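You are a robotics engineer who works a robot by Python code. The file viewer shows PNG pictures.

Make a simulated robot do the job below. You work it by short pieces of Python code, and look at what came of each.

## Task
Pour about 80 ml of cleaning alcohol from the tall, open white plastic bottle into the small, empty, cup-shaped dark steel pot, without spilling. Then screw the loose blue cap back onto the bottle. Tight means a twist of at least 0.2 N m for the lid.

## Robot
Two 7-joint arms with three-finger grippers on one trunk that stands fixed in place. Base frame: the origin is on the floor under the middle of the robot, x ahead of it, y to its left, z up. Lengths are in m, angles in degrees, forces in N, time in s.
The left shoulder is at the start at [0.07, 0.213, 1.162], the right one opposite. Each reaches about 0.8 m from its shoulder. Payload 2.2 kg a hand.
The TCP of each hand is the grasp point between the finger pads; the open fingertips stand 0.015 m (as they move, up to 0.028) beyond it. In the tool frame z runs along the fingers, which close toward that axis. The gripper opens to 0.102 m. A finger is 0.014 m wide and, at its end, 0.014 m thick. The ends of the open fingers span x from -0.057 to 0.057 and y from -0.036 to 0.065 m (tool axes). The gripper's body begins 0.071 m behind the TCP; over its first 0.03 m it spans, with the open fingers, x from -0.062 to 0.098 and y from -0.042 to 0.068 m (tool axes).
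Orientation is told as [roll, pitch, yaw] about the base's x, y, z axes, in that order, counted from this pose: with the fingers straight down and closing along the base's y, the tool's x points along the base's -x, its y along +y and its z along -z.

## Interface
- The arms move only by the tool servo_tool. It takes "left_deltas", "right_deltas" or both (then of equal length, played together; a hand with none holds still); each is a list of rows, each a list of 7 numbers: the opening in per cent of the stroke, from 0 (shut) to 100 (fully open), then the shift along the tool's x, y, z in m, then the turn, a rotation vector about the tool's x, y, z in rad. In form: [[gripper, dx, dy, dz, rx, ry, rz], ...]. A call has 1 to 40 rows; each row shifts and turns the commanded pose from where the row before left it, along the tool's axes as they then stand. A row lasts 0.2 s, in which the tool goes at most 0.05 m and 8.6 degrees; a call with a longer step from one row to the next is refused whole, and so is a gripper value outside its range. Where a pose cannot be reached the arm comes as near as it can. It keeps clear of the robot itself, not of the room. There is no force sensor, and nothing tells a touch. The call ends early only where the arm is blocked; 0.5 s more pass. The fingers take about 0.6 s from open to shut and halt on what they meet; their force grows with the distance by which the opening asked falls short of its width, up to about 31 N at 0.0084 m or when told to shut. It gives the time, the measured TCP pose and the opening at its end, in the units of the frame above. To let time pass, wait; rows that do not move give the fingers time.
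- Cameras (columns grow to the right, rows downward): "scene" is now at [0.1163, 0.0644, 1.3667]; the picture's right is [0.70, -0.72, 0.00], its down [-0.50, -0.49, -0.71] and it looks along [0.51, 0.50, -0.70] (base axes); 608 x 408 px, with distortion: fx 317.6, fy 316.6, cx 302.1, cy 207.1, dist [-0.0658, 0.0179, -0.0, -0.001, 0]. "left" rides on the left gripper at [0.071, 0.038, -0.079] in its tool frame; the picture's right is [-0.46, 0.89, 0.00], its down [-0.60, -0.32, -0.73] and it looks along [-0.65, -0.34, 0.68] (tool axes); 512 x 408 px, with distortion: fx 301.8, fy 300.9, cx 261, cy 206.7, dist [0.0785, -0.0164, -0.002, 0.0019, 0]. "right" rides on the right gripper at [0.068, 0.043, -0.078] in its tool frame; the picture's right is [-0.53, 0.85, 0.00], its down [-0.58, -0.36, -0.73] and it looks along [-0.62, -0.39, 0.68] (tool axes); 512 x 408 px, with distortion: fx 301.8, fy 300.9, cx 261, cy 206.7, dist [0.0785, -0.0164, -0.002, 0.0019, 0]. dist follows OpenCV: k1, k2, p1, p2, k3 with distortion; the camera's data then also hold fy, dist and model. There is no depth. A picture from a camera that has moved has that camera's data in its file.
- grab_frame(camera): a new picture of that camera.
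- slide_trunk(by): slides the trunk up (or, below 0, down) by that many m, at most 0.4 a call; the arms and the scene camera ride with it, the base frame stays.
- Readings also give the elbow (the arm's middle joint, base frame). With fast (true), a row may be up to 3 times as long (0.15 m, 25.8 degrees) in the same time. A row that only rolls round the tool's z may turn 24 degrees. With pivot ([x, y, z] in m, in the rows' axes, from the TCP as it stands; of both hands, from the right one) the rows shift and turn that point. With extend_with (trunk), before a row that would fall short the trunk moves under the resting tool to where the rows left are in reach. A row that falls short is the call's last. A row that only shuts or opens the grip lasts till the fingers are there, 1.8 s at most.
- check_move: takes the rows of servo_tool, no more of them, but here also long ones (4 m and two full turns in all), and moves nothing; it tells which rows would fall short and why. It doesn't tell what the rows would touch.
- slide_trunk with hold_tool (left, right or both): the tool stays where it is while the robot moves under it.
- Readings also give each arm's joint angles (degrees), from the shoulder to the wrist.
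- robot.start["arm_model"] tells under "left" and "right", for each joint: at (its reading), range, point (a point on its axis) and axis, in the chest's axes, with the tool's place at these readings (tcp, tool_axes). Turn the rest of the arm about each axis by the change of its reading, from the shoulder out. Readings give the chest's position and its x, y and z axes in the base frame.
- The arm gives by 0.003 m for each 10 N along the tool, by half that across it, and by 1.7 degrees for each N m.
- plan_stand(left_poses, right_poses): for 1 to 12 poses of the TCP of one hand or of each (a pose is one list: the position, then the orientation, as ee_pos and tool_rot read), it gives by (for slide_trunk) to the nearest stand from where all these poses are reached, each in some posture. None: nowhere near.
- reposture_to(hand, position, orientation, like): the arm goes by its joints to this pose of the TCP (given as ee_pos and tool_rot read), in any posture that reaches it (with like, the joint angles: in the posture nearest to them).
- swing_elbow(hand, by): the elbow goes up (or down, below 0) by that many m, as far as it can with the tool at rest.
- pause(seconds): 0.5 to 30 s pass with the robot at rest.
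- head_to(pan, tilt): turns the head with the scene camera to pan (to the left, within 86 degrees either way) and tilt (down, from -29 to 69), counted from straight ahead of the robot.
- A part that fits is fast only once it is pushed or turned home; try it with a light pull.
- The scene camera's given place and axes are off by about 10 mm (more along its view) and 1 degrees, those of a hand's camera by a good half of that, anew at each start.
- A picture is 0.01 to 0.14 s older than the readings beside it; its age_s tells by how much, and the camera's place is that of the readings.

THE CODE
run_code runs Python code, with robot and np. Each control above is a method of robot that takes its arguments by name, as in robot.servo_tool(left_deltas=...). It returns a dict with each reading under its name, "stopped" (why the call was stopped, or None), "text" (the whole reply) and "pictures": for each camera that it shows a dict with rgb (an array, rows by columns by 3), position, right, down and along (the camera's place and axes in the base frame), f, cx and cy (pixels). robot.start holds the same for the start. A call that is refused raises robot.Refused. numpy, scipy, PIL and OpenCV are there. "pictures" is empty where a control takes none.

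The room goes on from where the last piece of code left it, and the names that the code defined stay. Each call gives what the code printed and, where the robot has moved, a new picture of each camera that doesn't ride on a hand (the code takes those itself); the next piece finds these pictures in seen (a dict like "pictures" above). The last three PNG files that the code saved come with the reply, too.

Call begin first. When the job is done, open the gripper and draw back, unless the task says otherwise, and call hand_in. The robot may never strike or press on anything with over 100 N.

Request:
begin()

```text
The code runs in /workdir/runs/start0.
clock: 0.0
left_ee_pos: [0.3876, 0.4058, 1.1234]
left_tool_rot: [-0.1, 0.1, 0.1]
left_opening: 0.0998
left_joint angles: [-8.7, 117.3, 20.5, 102.0, 118.6, -93.9, 20.1]
left_elbow: [0.1191, 0.4769, 1.3057]
right_ee_pos: [0.407, 0.0741, 1.1506]
right_tool_rot: [0.0, 0.0, 0.0]
right_opening: 0.0991
right_joint angles: [112.1, 0.2, -78.1, 78.2, -70.1, 105.4, -97.0]
right_elbow: [0.3452, -0.1854, 1.2787]
trunk travel left (down, up): [-0.7, 0.24]
chest position: [0.0002, 0.0003, 1.1623]
chest axes: [[1.0, 0.0004, 0.0], [-0.0004, 1.0, 0.0], [0.0, 0.0, 1.0]]
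head pan, tilt: [44.1, 44.5]
at 0 s; pictures: scene
```

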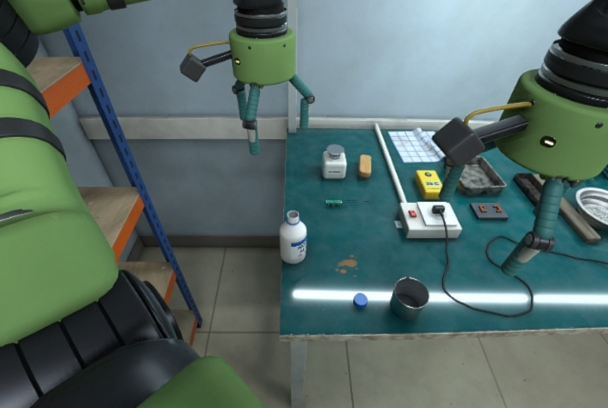

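```python
import json, time
from PIL import Image
print({k:v for k,v in robot.start.items() if k not in ('pictures','text')})
def save(p,name,s=2):
    im=Image.fromarray(p['rgb'])
    im=im.resize((im.width*s,im.height*s),Image.LANCZOS); im.save(name)
for c in ['scene','left','right']:
    r=robot.grab_frame(camera=c)
    p=r['pictures'][c]
    print(c,{k:v for k,v in p.items() if k!='rgb'})
    save(p,c+'.png')
print(r['text'])
```

```text
{'stopped': None, 'clock': 0.0, 'left_ee_pos': [0.3876, 0.4058, 1.1234], 'left_tool_rot': [-0.1, 0.1, 0.1], 'left_opening': 0.0998, 'left_joint angles': [-8.7, 117.3, 20.5, 102.0, 118.6, -93.9, 20.1], 'left_elbow': [0.1191, 0.4769, 1.3057], 'right_ee_pos': [0.407, 0.0741, 1.1506], 'right_tool_rot': [0.0, 0.0, 0.0], 'right_opening': 0.0991, 'right_joint angles': [112.1, 0.2, -78.1, 78.2, -70.1, 105.4, -97.0], 'right_elbow': [0.3452, -0.1854, 1.2787], 'trunk travel left (down, up)': [-0.7, 0.24], 'chest position': [0.0002, 0.0003, 1.1623], 'chest axes': [[1.0, 0.0004, 0.0], [-0.0004, 1.0, 0.0], [0.0, 0.0, 1.0]], 'head pan, tilt': [44.1, 44.5], 'arm_model': {'left': {'at': [-8.72, 117.31, 20.53, 101.98, 118.61, -93.91, 20.12], 'range': [[-66.0, 170.0], [-23.0, 147.0], [-147.0, 147.0], [2.0, 144.0], [-164.0, 164.0], [-115.0, 115.0], [-172.0, 172.0]], 'point': [[0.07, 0.1462, 0.0], [0.07, 0.2133, 0.0], [0.0763, 0.2937, 0.041], [0.1189, 0.4767, 0.1415], [0.2102, 0.4702, 0.1614], [0.3876, 0.4055, 0.1743], [0.3876, 0.4055, 0.1193]], 'axis': [[0.0, -1.0, 0.0], [0.9884, 0.0, -0.1516], [-0.0695, -0.8886, -0.4534], [0.2206, 0.4296, -0.8757], [-0.9373, 0.3418, -0.0684], [-0.3426, -0.9395, -0.0004], [-0.0004, -0.0003, 1.0]], 'slides': [False, False, False, False, False, False, False], 'tcp': [0.3877, 0.4056, -0.0392], 'tool_axes': [[-1.0, -0.0015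, -0.0004], [-0.0015, 1.0, 0.0003], [0.0004, 0.0003, -1.0]]}, 'right': {'at': [112.08, 0.21, -78.13, 78.17, -70.09, 105.35, -97.03], 'range': [[-66.0, 170.0], [-23.0, 147.0], [-147.0, 147.0], [2.0, 144.0], [-164.0, 164.0], [-115.0, 115.0], [-172.0, 172.0]], 'point': [[0.07, -0.1462, 0.0], [0.07, -0.2133, 0.0], [0.1539, -0.2136, 0.034], [0.3474, -0.1863, 0.1189], [0.3844, -0.1069, 0.1519], [0.4066, 0.0743, 0.202], [0.4066, 0.0743, 0.147]], 'axis': [[0.0, -1.0, 0.0], [0.3758, 0.0, -0.9267], [0.9267, -0.0037, 0.3758], [-0.3685, -0.2056, 0.9066], [0.1177, 0.9571, 0.2649], [-0.9925, 0.1221, -0.0001], [0.0001, 0.0001, -1.0]], 'slides': [False, False, False, False, False, False, False], 'tcp': [0.4067, 0.0743, -0.0115], 'tool_axes': [[-1.0, -0.0002, -0.0001], [-0.0002, 1.0, 0.0001], [0.0001, 0.0001, -1.0]]}}}
scene {'position': array([0.1163, 0.0644, 1.3667]), 'right': array([ 0.6966, -0.7175,  0.    ]), 'down': array([-0.5031, -0.4885, -0.7129]), 'along': array([ 0.5115,  0.4966, -0.7012]), 'f': 317.6, 'cx': 302.1, 'cy': 207.1, 'fy': 316.6, 'dist': array([-0.0658,  0.0179, -0.    , -0.001 ,  0.    ]), 'model': 'radial', 'age_s': 0.038}
left {'position': array([0.3155, 0.4427, 1.2012]), 'right': array([0.4659, 0.8848, 0.0009]), 'down': array([ 0.6042, -0.319 ,  0.7302]), 'along': array([ 0.6463, -0.3397, -0.6833]), 'f': 301.8, 'cx': 261.0, 'cy': 206.7, 'fy': 300.9, 'dist': array([ 0.0785, -0.0164, -0.002 ,  0.0019,  0.    ]), 'model': 'radial', 'age_s': 0.053}
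right {'position': array([0.336 , 0.1166, 1.2303]), 'right': array([5.334e-01, 8.458e-01, 4.000e-04]), 'down': array([ 0.5771, -0.3642,  0.7309]), 'along': array([ 0.6184, -0.3897, -0.6825]), 'f': 301.8, 'cx': 261.0, 'cy': 206.7, 'fy': 300.9, 'dist': array([ 0.0785, -0.0164, -0.002 ,  0.0019,  0.    ]), 'model': 'radial', 'age_s': 0.039}
taken
at 0 s; pictures: scene.png, left.png, right.png
```

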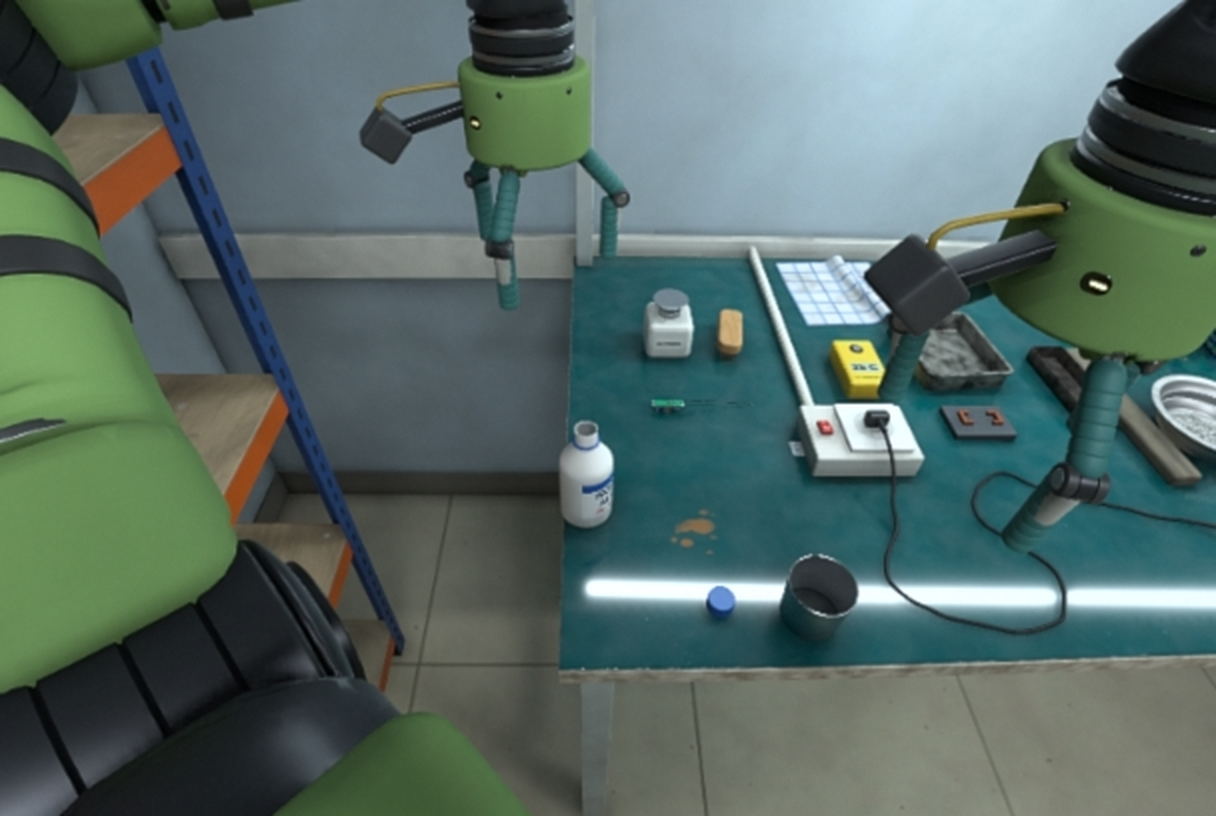

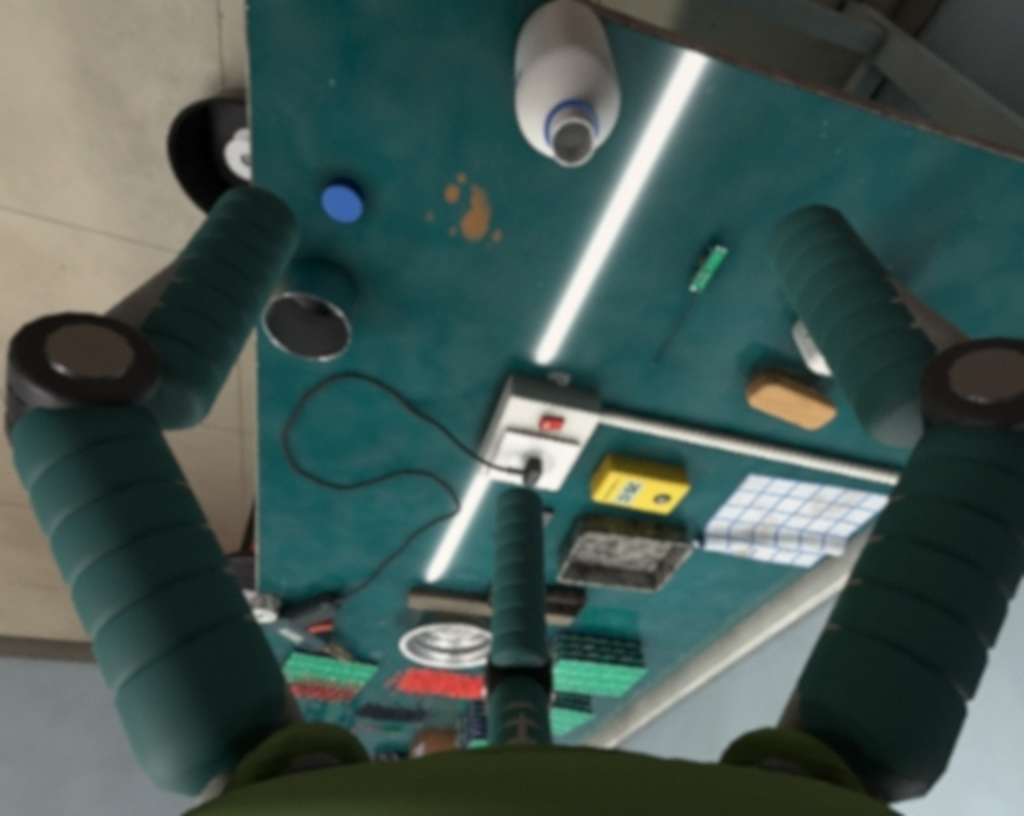

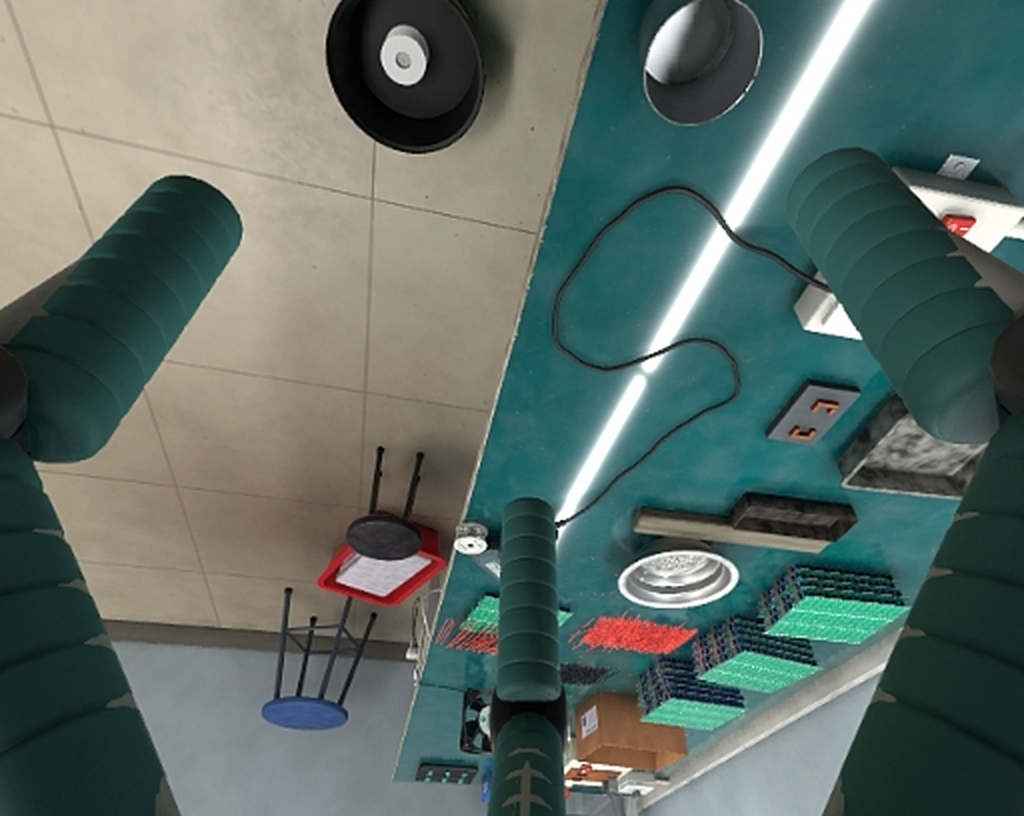

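```python
import cv2
from scipy.spatial.transform import Rotation as Rot
def K(p): return np.array([[p['f'],0,p['cx']],[0,p.get('fy',p['f']),p['cy']],[0,0,1.]])
def Rc(p): return np.array([p['right'],p['down'],p['along']]).T
def ray(p,u,v):
    x=cv2.undistortPointsIter(np.array([[[u,v]]],float),K(p),np.array(p['dist'],float),None,None,(3,50,1e-9))[0,0]
    d=Rc(p)@np.array([x[0],x[1],1.]); return np.array(p['position'],float),d/np.linalg.norm(d)
def proj(p,X):
    X=np.atleast_2d(np.array(X,float)); Y=(X-p['position'])@Rc(p)
    return cv2.projectPoints(Y,np.zeros(3),np.zeros(3),K(p),np.array(p['dist'],float))[0].reshape(-1,2)
def onz(p,u,v,z):
    o,d=ray(p,u,v); return o+d*(z-o[2])/d[2]
def tri(obs):
    A=np.zeros((3,3));b=np.zeros(3);rs=[]
    for p,u,v in obs:
        o,d=ray(p,u,v);M=np.eye(3)-np.outer(d,d);A+=M;b+=M@o;rs.append((o,M))
    X=np.linalg.solve(A,b); return X,[round(float(np.linalg.norm(M@(X-o))),4) for o,M in rs]
def grab(c): return robot.grab_frame(camera=c)['pictures'][c]
def crop(p,box,name,s=6,grid=True):
    from PIL import ImageDraw
    im=Image.fromarray(p['rgb']).crop(box); im=im.resize((im.width*s,im.height*s),Image.BICUBIC)
    if grid:
        d=ImageDraw.Draw(im); st=10 if s>=5 else 20
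        for x in range((box[0]//st+1)*st,box[2],st):
            X=(x-box[0]+.5)*s; d.line([X,0,X,8],fill='yellow'); d.text((X-8,9),str(x),fill='yellow')
        for y in range((box[1]//st+1)*st,box[3],st):
            Y=(y-box[1]+.5)*s; d.line([0,Y,8,Y],fill='yellow'); d.text((10,Y-5),str(y),fill='yellow')
    im.save(name)
S0,L0,R0=grab('scene'),grab('left'),grab('right')
h=lambda u,v:((u-.5)/2,(v-.5)/2)
print('mouth',tri([(S0,*h(586,429)),(L0,*h(573,142))]))
print('cap',tri([(S0,*h(721,599)),(L0,*h(342,203))]))
print('pot',tri([(S0,*h(821,585)),(L0,*h(307,326)),(R0,*h(703,60))]))
print('stain',tri([(S0,*h(687,543)),(L0,*h(452,193))]))
print('switch',tri([(S0,*h(825,427)),(L0,*h(551,423)),(R0,*h(958,224))]))
crop(S0,(260,190,450,340),'a.png')
crop(L0,(110,0,330,200),'b.png',5)
```

```text
mouth (array([0.44227634, 0.40443062, 0.88538643]), [0.0036, 0.0036])
cap (array([0.45302907, 0.2116838 , 0.75579434]), [0.0057, 0.0057])
pot (array([0.50959751, 0.13881018, 0.80205903]), [0.0047, 0.005, 0.0019])
stain (array([0.48996331, 0.2874235 , 0.74419899]), [0.0053, 0.0053])
switch (array([0.72538219, 0.25937708, 0.79143558]), [0.0075, 0.0022, 0.0059])
at 0 s; pictures: a.png, b.png
```

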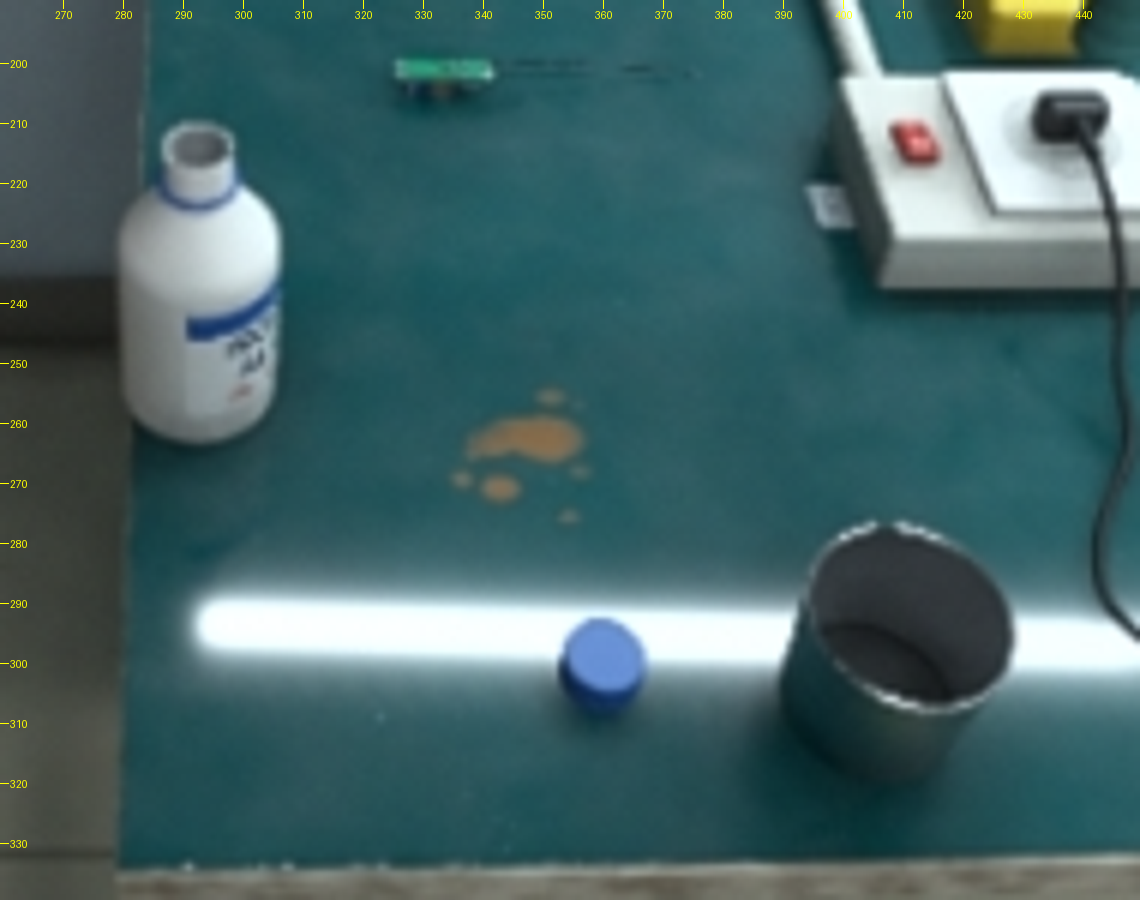

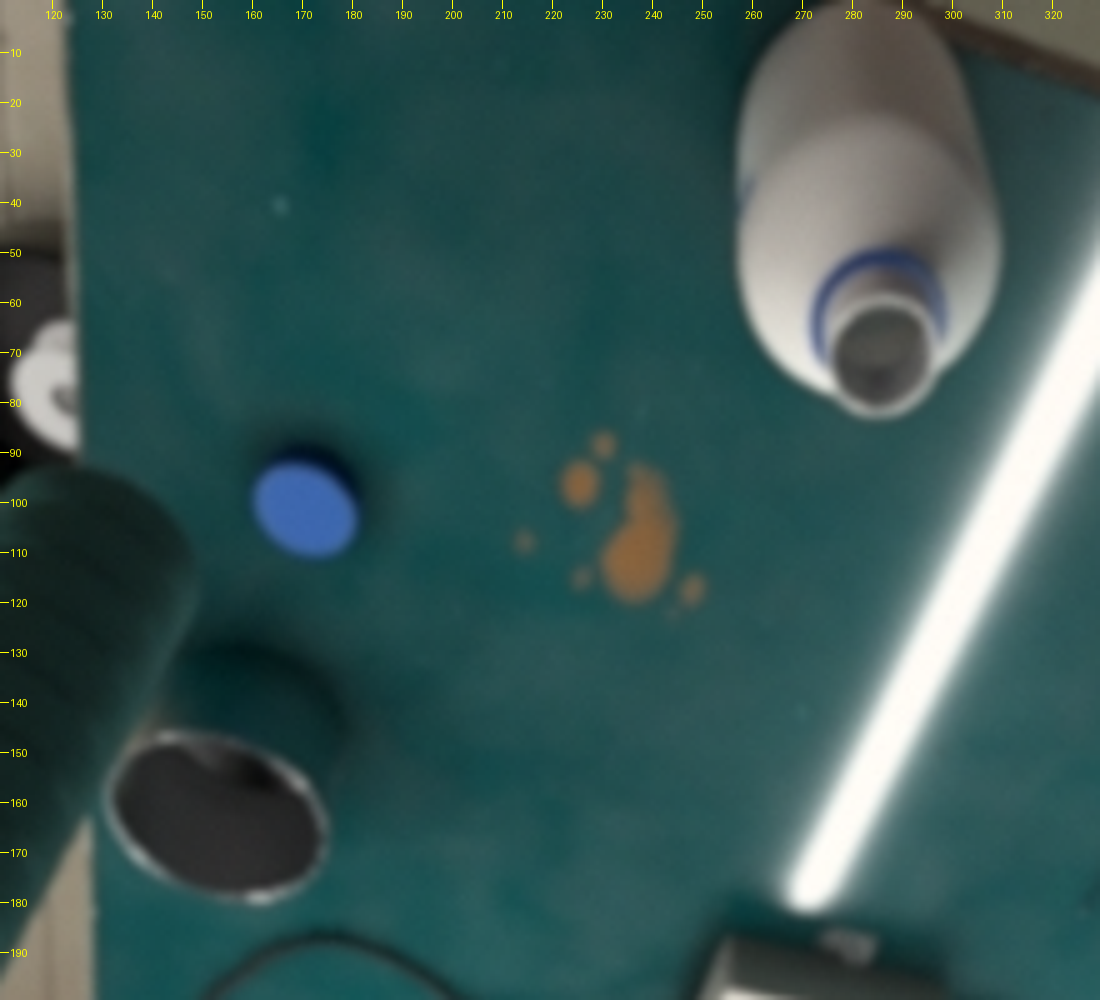

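```python
R0m=np.diag([-1.,1,-1])
def rpy2R(r): return Rot.from_euler('xyz',r,degrees=True).as_matrix()@R0m
def R2rpy(R): return Rot.from_matrix(R@R0m.T).as_euler('xyz',degrees=True)
ST={}
def upd(r):
    for k,v in r.items():
        if k not in('pictures','text'): ST[k]=v
    return r
upd(robot.start)
def pose(hd): return np.array(ST[hd+'_ee_pos']),rpy2R(ST[hd+'_tool_rot'])
GR={'left':100,'right':100}
CMD={hd:pose(hd) for hd in('left','right')}
def rows_from(p0,R0,poses,g):
    rows=[]
    for i,(p,R) in enumerate(poses):
        gi=g[i] if hasattr(g,'__len__') else g
        rows.append([float(gi)]+[float(x) for x in R0.T@(p-p0)]+[float(x) for x in Rot.from_matrix(R0.T@R).as_rotvec()]); p0,R0=p,R
    return rows
def interp(p0,R0,p1,R1,v=0.025,w=6.,ease=True,nmin=1):
    rv=Rot.from_matrix(R0.T@R1).as_rotvec(); d=np.linalg.norm(p1-p0); a=np.degrees(np.linalg.norm(rv))
    n=max(d/v,a/w)
    n=int(np.ceil(n*(1.3 if ease else 1)-1e-6)); n=max(n,nmin)
    t=np.arange(1,n+1)/n
    if ease and n>3:
        e=0.23; vm=1/(1-e)
        s=np.where(t<e,vm*t*t/(2*e),np.where(t>1-e,1-vm*(1-t)**2/(2*e),vm*(t-e/2)))
    else: s=t
    return [(p0+(p1-p0)*x,R0@Rot.from_rotvec(rv*x).as_matrix()) for x in s]
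def play(hd,poses,g=None,quiet=False,**kw):
    if g is None: g=GR[hd]
    r=None
    for i in range(0,len(poses),40):
        ch=poses[i:i+40]; gg=g[i:i+40] if hasattr(g,'__len__') else g
        r=upd(robot.servo_tool(**{hd+'_deltas':rows_from(*CMD[hd],ch,gg)},**kw))
        CMD[hd]=ch[-1]
        GR[hd]=gg[-1] if hasattr(gg,'__len__') else gg
        p,R=pose(hd); e=p-CMD[hd][0]; ea=np.degrees(Rot.from_matrix(R@CMD[hd][1].T).as_rotvec())
        if r['stopped'] or np.linalg.norm(e)>0.01 or np.linalg.norm(ea)>4:
            print('!!',r['stopped'],r['text']); CMD[hd]=pose(hd); raise RuntimeError('move fell short')
    if not quiet: print(hd,'t',ST['clock'],'pos',p.round(4),'rpy',ST[hd+'_tool_rot'],'err mm',(e*1000).round(1),'deg',ea.round(1),'open',ST[hd+'_opening'],'q',ST[hd+'_joint angles'],'elb',ST[hd+'_elbow'],'chest',ST.get('chest position')[2])
    return r
def move(hd,p=None,R=None,g=None,v=0.025,w=6.,**kw):
    p0,R0=CMD[hd]; p=p0 if p is None else np.array(p,float); R=R0 if R is None else (rpy2R(R) if np.ndim(R)==1 else R)
    return play(hd,interp(p0,R0,p,R,v,w),g,**kw)
def chk(hd,wps,start=None):
    ps=[(np.array(p,float),rpy2R(R) if np.ndim(R)==1 else R) for p,R in wps]
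    r=robot.check_move(**{hd+'_deltas':rows_from(*CMD[hd],ps,GR[hd])}); return r['text']
VIEWS=[]
def snap(c,name=None,s=2):
    r=robot.grab_frame(camera=c); p=r['pictures'][c]; p['cam']=c
    if c!='scene': p['tool']=pose(c)
    p['head']=ST['head pan, tilt']; p['chest']=ST['chest position']
    VIEWS.append(p)
    if name: save(p,name,s)
    print('view',len(VIEWS)-1,c); return p
snap('scene');snap('left');snap('right')
for uv in [(280,335),(607,327),(287,129),(282,260)]: print(uv,onz(S0,*uv,0.742).round(3))
print(chk('right',[([0.42,0.12,1.02],[0,0,0]),([0.42,0.12,1.02],[0,0,60])]))
print(chk('left',[([0.42,0.36,1.05],[0,0,0])]))
```

```text
view 0 scene
view 1 left
view 2 right
(280, 335) [0.278 0.283 0.742]
(607, 327) [ 0.761 -0.207  0.742]
(287, 129) [0.834 0.841 0.742]
(282, 260) [0.408 0.415 0.742]
every row is in reach
every row is in reach
at 0 s; pictures: scene
```

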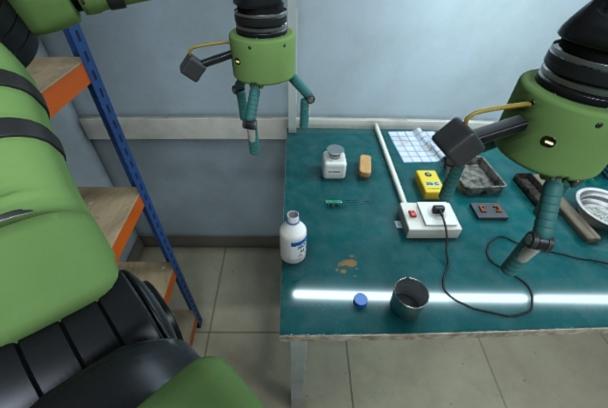

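```python
print(chk('right',[([0.38,0.08,1.0],[0,0,65])]))
move('right',[0.38,0.08,1.0],[0,0,65])
snap('right','a.png')
move('right',[0.44,0.08,0.93],[0,0,65])
snap('right','b.png')
move('left',[0.38,0.40,1.0],[0,0,0])
snap('left','c.png')
```

```text
every row is in reach
right t 3.5 pos [0.3791 0.0811 0.9999] rpy [-0.2, 0.0, 65.0] err mm [-0.9  1.1 -0.1] deg [-0.1 -0.2  0. ] open 0.0991 q [96.1, 2.7, -86.6, 96.6, -83.6, 93.0, -150.9] elb [0.3688, -0.199, 1.1952] chest 1.1619
view 3 right
right t 5.0 pos [0.438  0.0806 0.9309] rpy [-0.2, 0.1, 65.2] err mm [-2.   0.6  0.9] deg [-0.2 -0.1  0.2] open 0.0991 q [89.3, 1.1, -92.5, 83.2, -90.5, 87.5, -163.1] elb [0.3715, -0.1926, 1.1588] chest 1.1619
view 4 right
left t 7.0 pos [0.3809 0.4007 1.0003] rpy [-0.1, 0.1, 0.1] err mm [0.9 0.7 0.3] deg [-0.1  0.1  0.1] open 0.0998 q [-13.9, 108.0, 11.9, 113.5, 105.0, -80.8, 26.4] elb [0.1213, 0.4987, 1.2521] chest 1.1619
view 5 left
at 7 s; pictures: scene, a.png, b.png, c.png
```

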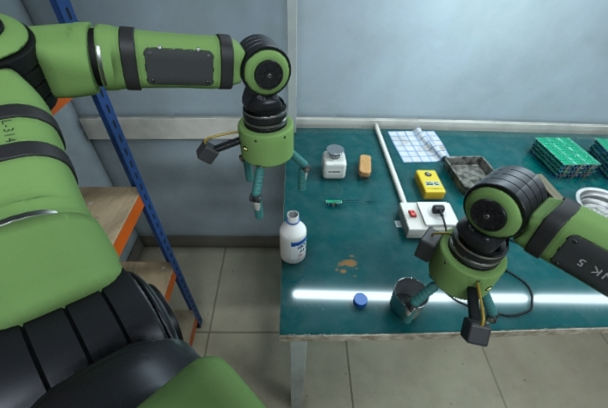

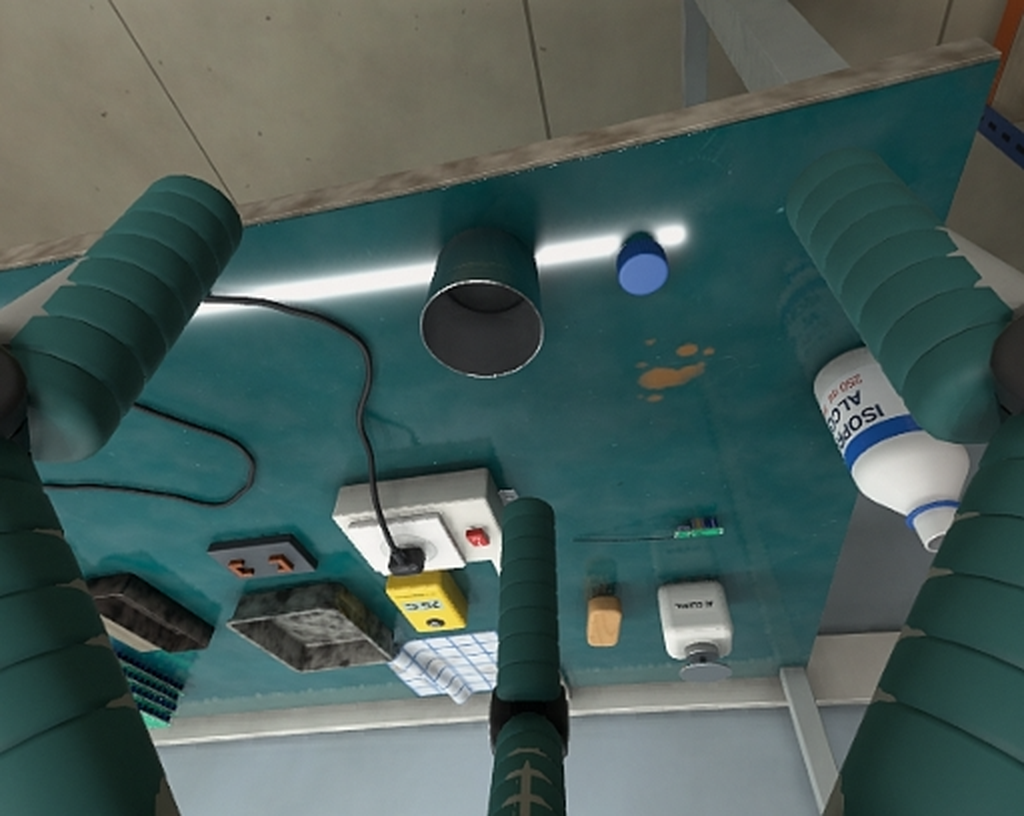

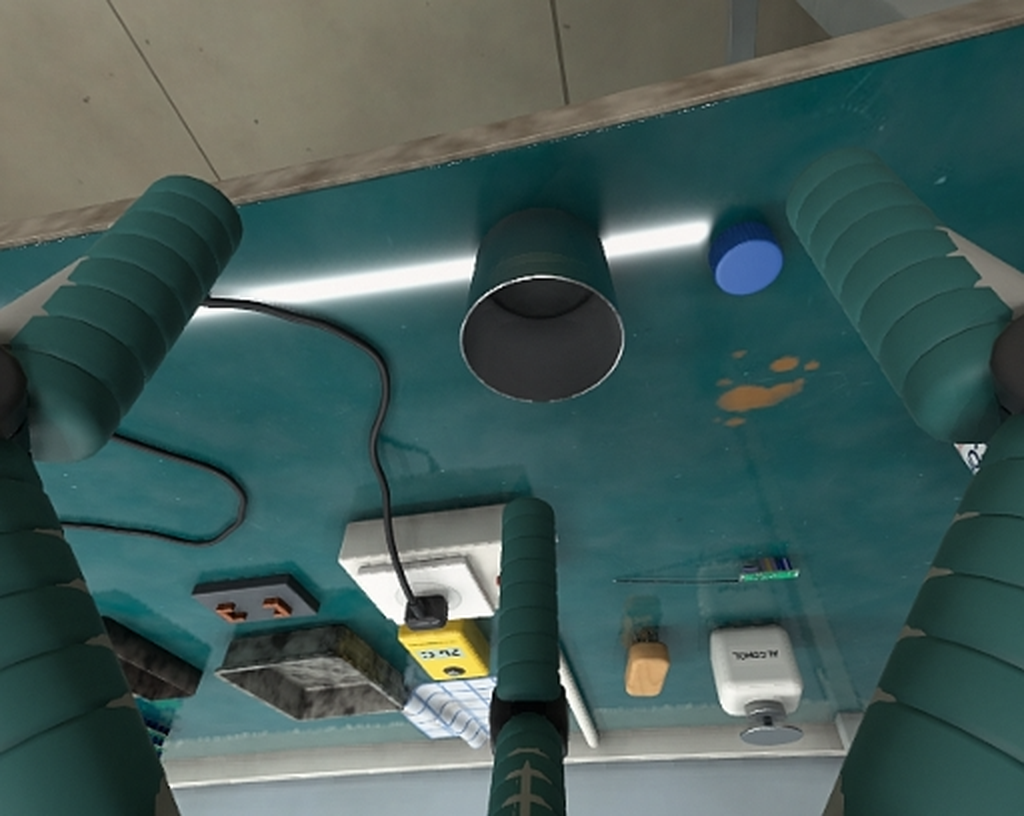

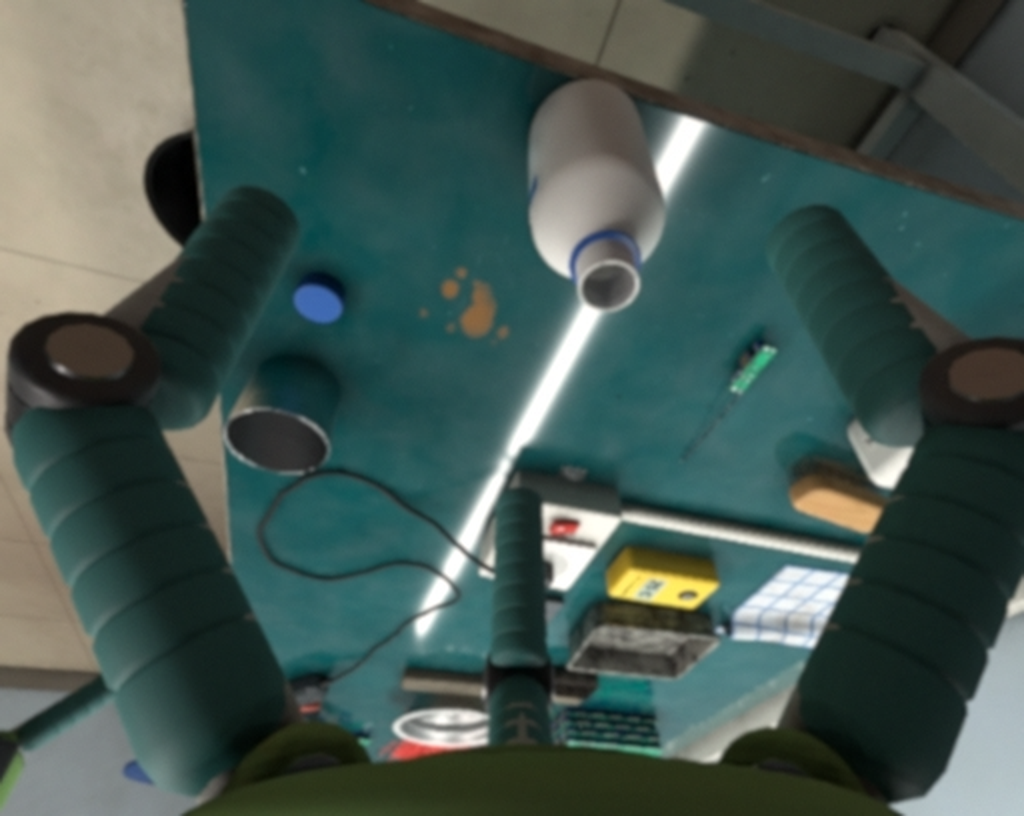

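```python
move('right',[0.49,0.12,0.90],[0,0,65])
snap('right','a.png')
move('right',[0.42,0.16,0.93],[0,0,60])
snap('right','b.png')
print(chk('right',[([0.40,0.20,0.95],[15,0,90])]))
move('right',[0.40,0.20,0.95],[15,0,85])
snap('right','c.png')
```

```text
!! None clock: 8.1
left_ee_pos: [0.3808, 0.4004, 1.0005]
left_tool_rot: [-0.1, 0.1, 0.1]
left_opening: 0.0998
left_joint angles: [-13.8, 108.0, 11.9, 113.5, 105.1, -80.9, 26.4]
left_elbow: [0.1213, 0.4987, 1.2521]
right_ee_pos: [0.4755, 0.1073, 0.9116]
right_tool_rot: [-0.1, 0.0, 65.1]
right_opening: 0.0991
right_joint angles: [88.2, -7.1, -95.3, 65.4, -89.6, 84.7, -172.6]
right_elbow: [0.3672, -0.1498, 1.1528]
right hand out of reach, approached as far as the arm can: row 3 (row 3: joint 7 at its end (1 is at the shoulder); short by 0.007 m and 0.0 degrees)
right joints allow a turn about the tool's z of: [340.0, 0.0]
trunk travel left (down, up): [-0.7, 0.24]
chest position: [-0.001, -0.0007, 1.161]
chest axes: [[1.0, 0.0, 0.0001], [0.0, 1.0, 0.0002], [-0.0001, -0.0002, 1.0]]
head pan, tilt: [44.1, 44.5]
Traceback (most recent call last):
  File "code5", line 2, in <module>
    move('right',[0.49,0.12,0.90],[0,0,65])
    ~~~~^^^^^^^^^^^^^^^^^^^^^^^^^^^^^^^^^^^
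  File "code3", line 45, in move
    return play(hd,interp(p0,R0,p,R,v,w),g,**kw)
  File "code3", line 40, in play
    print('!!',r['stopped'],r['text']); CMD[hd]=pose(hd); raise RuntimeError('move fell short')
                                                          ^^^^^^^^^^^^^^^^^^^^^^^^^^^^^^^^^^^^^
RuntimeError: move fell short
at 8 s; pictures: scene
```

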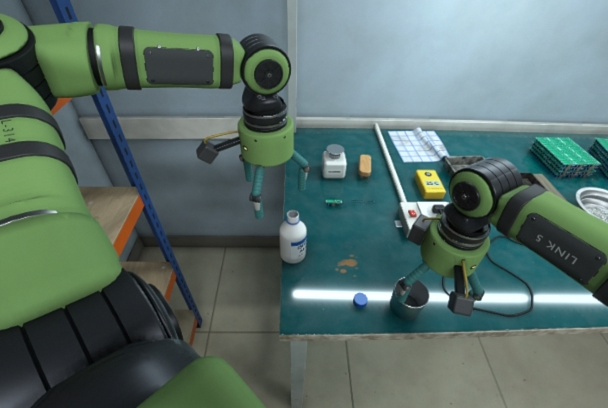

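```python
from scipy.optimize import least_squares
AM=robot.start['arm_model']
def fk(hd,q,chestz=None,full=False):
    m=AM[hd]; R=np.eye(3); t=np.zeros(3); pts=[]
    for i in range(7):
        a=np.array(m['axis'][i]);a=a/np.linalg.norm(a); p=np.array(m['point'][i])
        pts.append(R@p+t)
        Ri=Rot.from_rotvec(a*np.radians(q[i]-m['at'][i])).as_matrix()
        t=R@(p-Ri@p)+t; R=R@Ri
    c=np.array([0,0,ST['chest position'][2] if chestz is None else chestz])
    P=R@np.array(m['tcp'])+t+c; RR=R@np.array(m['tool_axes']).T
    return (P,RR,np.array(pts)+c) if full else (P,RR)
def ik(hd,p,R,q0,chestz=None,reg=0.002):
    rg=np.array(AM[hd]['range'],float); q0=np.clip(np.array(q0,float),rg[:,0]+1,rg[:,1]-1)
    def f(q):
        P,RR=fk(hd,q,chestz); return np.r_[(P-p)*100,Rot.from_matrix(RR@R.T).as_rotvec()*20,(q-q0)*reg]
    s=least_squares(f,q0,bounds=(rg[:,0],rg[:,1])); return s.x,np.linalg.norm(s.fun[:6])
print(fk('right',ST['right_joint angles'])[0],pose('right')[0])
move('right',[0.50,0.13,0.91],[0,0,45])
snap('right','a.png')
move('right',[0.42,0.16,0.93],[0,0,45])
snap('right','b.png')
```

```text
[0.47627204 0.10794962 0.90968435] [0.4755 0.1073 0.9116]
right t 9.6 pos [0.4998 0.1321 0.9089] rpy [0.0, -0.1, 44.9] err mm [-0.2  2.1 -1.1] deg [ 0.1 -0.1 -0.1] open 0.0991 q [87.3, -15.5, -95.1, 48.4, -89.1, 84.8, -161.0] elb [0.3524, -0.1055, 1.1465] chest 1.161
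view 6 right
right t 11.1 pos [0.4194 0.1618 0.9279] rpy [-0.1, -0.3, 45.0] err mm [-0.6  1.8 -2.1] deg [ 0.1 -0.3 -0. ] open 0.0991 q [90.0, -14.2, -94.1, 68.7, -88.7, 86.0, -142.0] elb [0.3549, -0.1113, 1.1597] chest 1.161
view 7 right
at 11 s; pictures: scene, a.png, b.png
```

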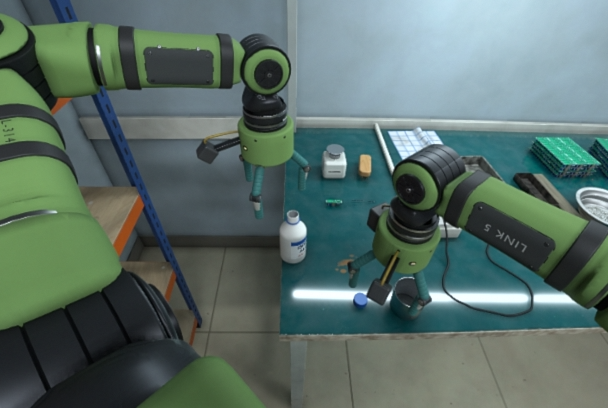

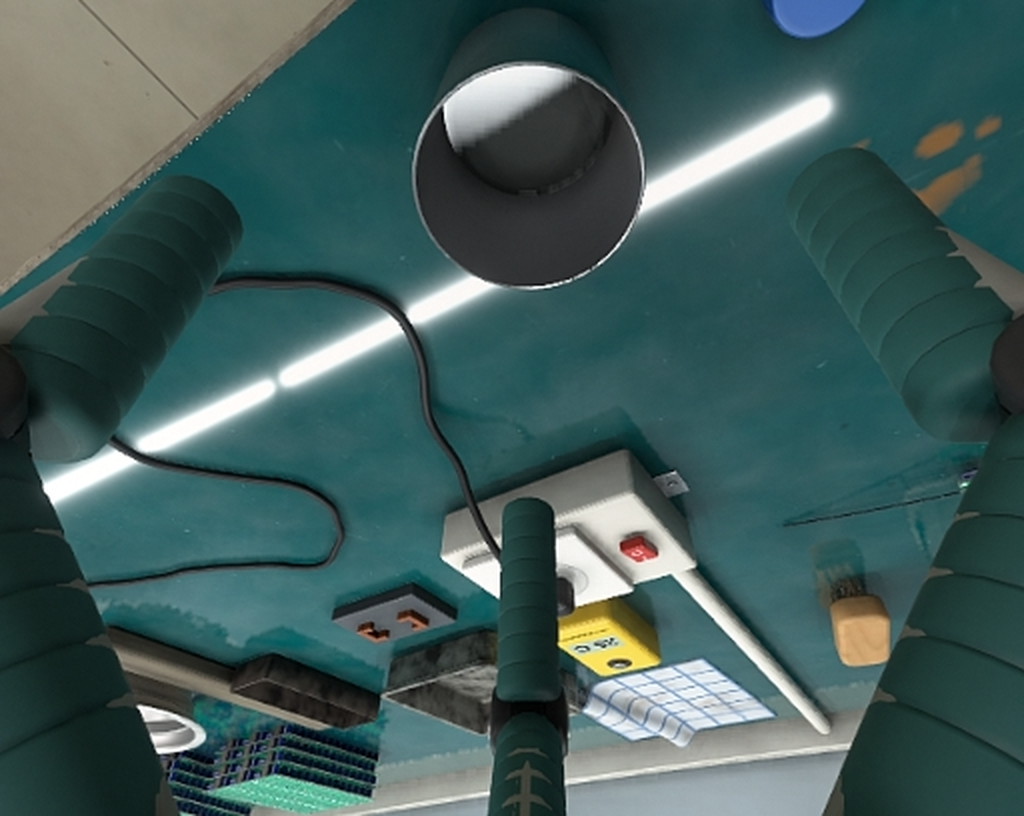

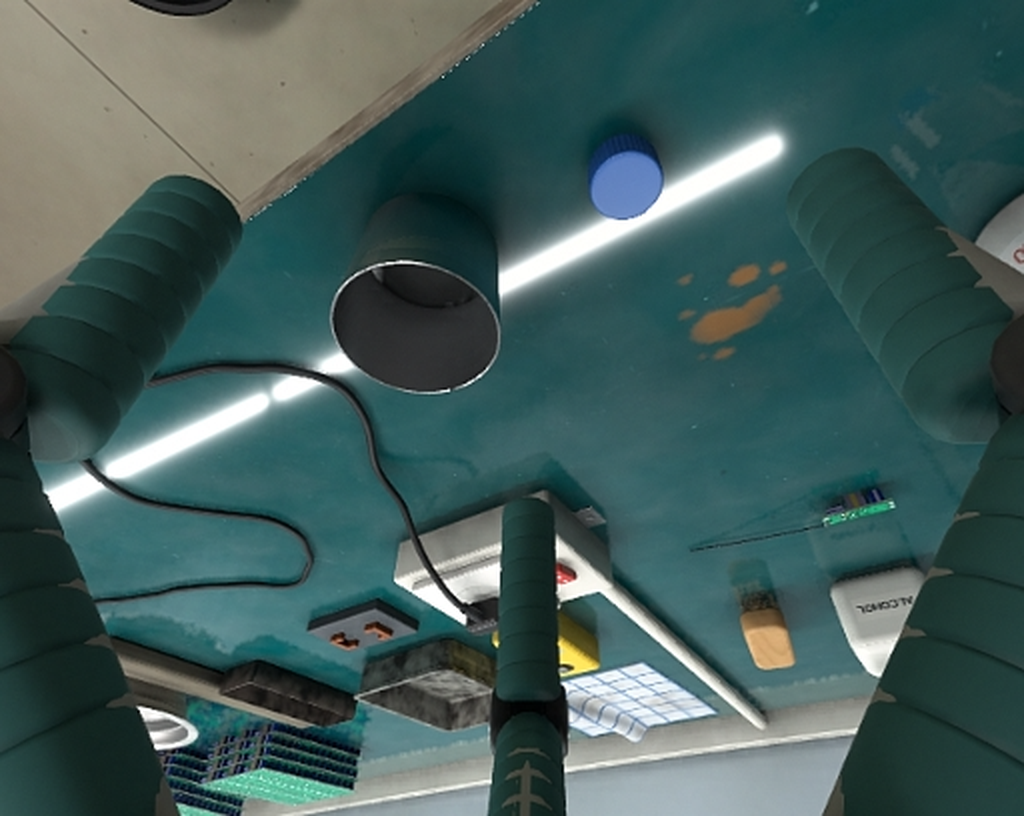

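```python
move('right',[0.45,0.10,0.98],[0,0,-10])
snap('right')
move('right',[0.40,-0.12,1.0],[0,0,45])
move('left',[0.44,0.40,0.97],[0,0,-50])
snap('left','a.png')
move('left',[0.40,0.31,0.96],[0,0,55])
snap('left','b.png')
move('left',[0.46,0.25,0.95],[0,0,120])
snap('left','c.png')
```

```text
right t 14.0 pos [0.4499 0.1013 0.9776] rpy [0.1, 0.0, -9.8] err mm [-0.1  1.3 -2.4] deg [ 0.1 -0.   0.2] open 0.0991 q [95.4, -3.5, -91.2, 75.6, -84.4, 89.8, -91.0] elb [0.3674, -0.1682, 1.1872] chest 1.161
view 8 right
right t 16.8 pos [ 0.399 -0.116  0.997] rpy [0.2, -0.1, 45.1] err mm [-1.  4. -3.] deg [0.2 0.1 0.1] open 0.0991 q [95.2, 39.8, -86.2, 118.3, -82.9, 94.2, -146.1] elb [0.3209, -0.3848, 1.1848] chest 1.161
left t 19.6 pos [0.44   0.3993 0.9711] rpy [0.3, 0.1, -50.0] err mm [ 0.  -0.7  1.1] deg [ 0.3 -0.2 -0. ] open 0.0998 q [-37.6, 117.7, 24.8, 100.7, 109.0, -71.1, -27.8] elb [0.1849, 0.4752, 1.2637] chest 1.161
view 9 left
left t 24.5 pos [0.401 0.309 0.96 ] rpy [0.1, -0.2, 55.0] err mm [ 1. -1.  0.] deg [ 0.2 -0.   0. ] open 0.0998 q [-31.3, 131.5, 14.6, 118.9, 113.5, -55.2, 93.5] elb [0.2009, 0.4316, 1.3204] chest 1.161
view 10 left
left t 28.0 pos [0.461  0.2506 0.949 ] rpy [0.0, -0.1, 120.0] err mm [ 1.   0.6 -1. ] deg [ 0.1  0.  -0. ] open 0.0998 q [-47.5, 141.6, 29.6, 106.7, 117.6, -55.5, 161.9] elb [0.2678, 0.3895, 1.3113] chest 1.1636
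view 11 left
at 28 s; pictures: scene, a.png, b.png, c.png
```

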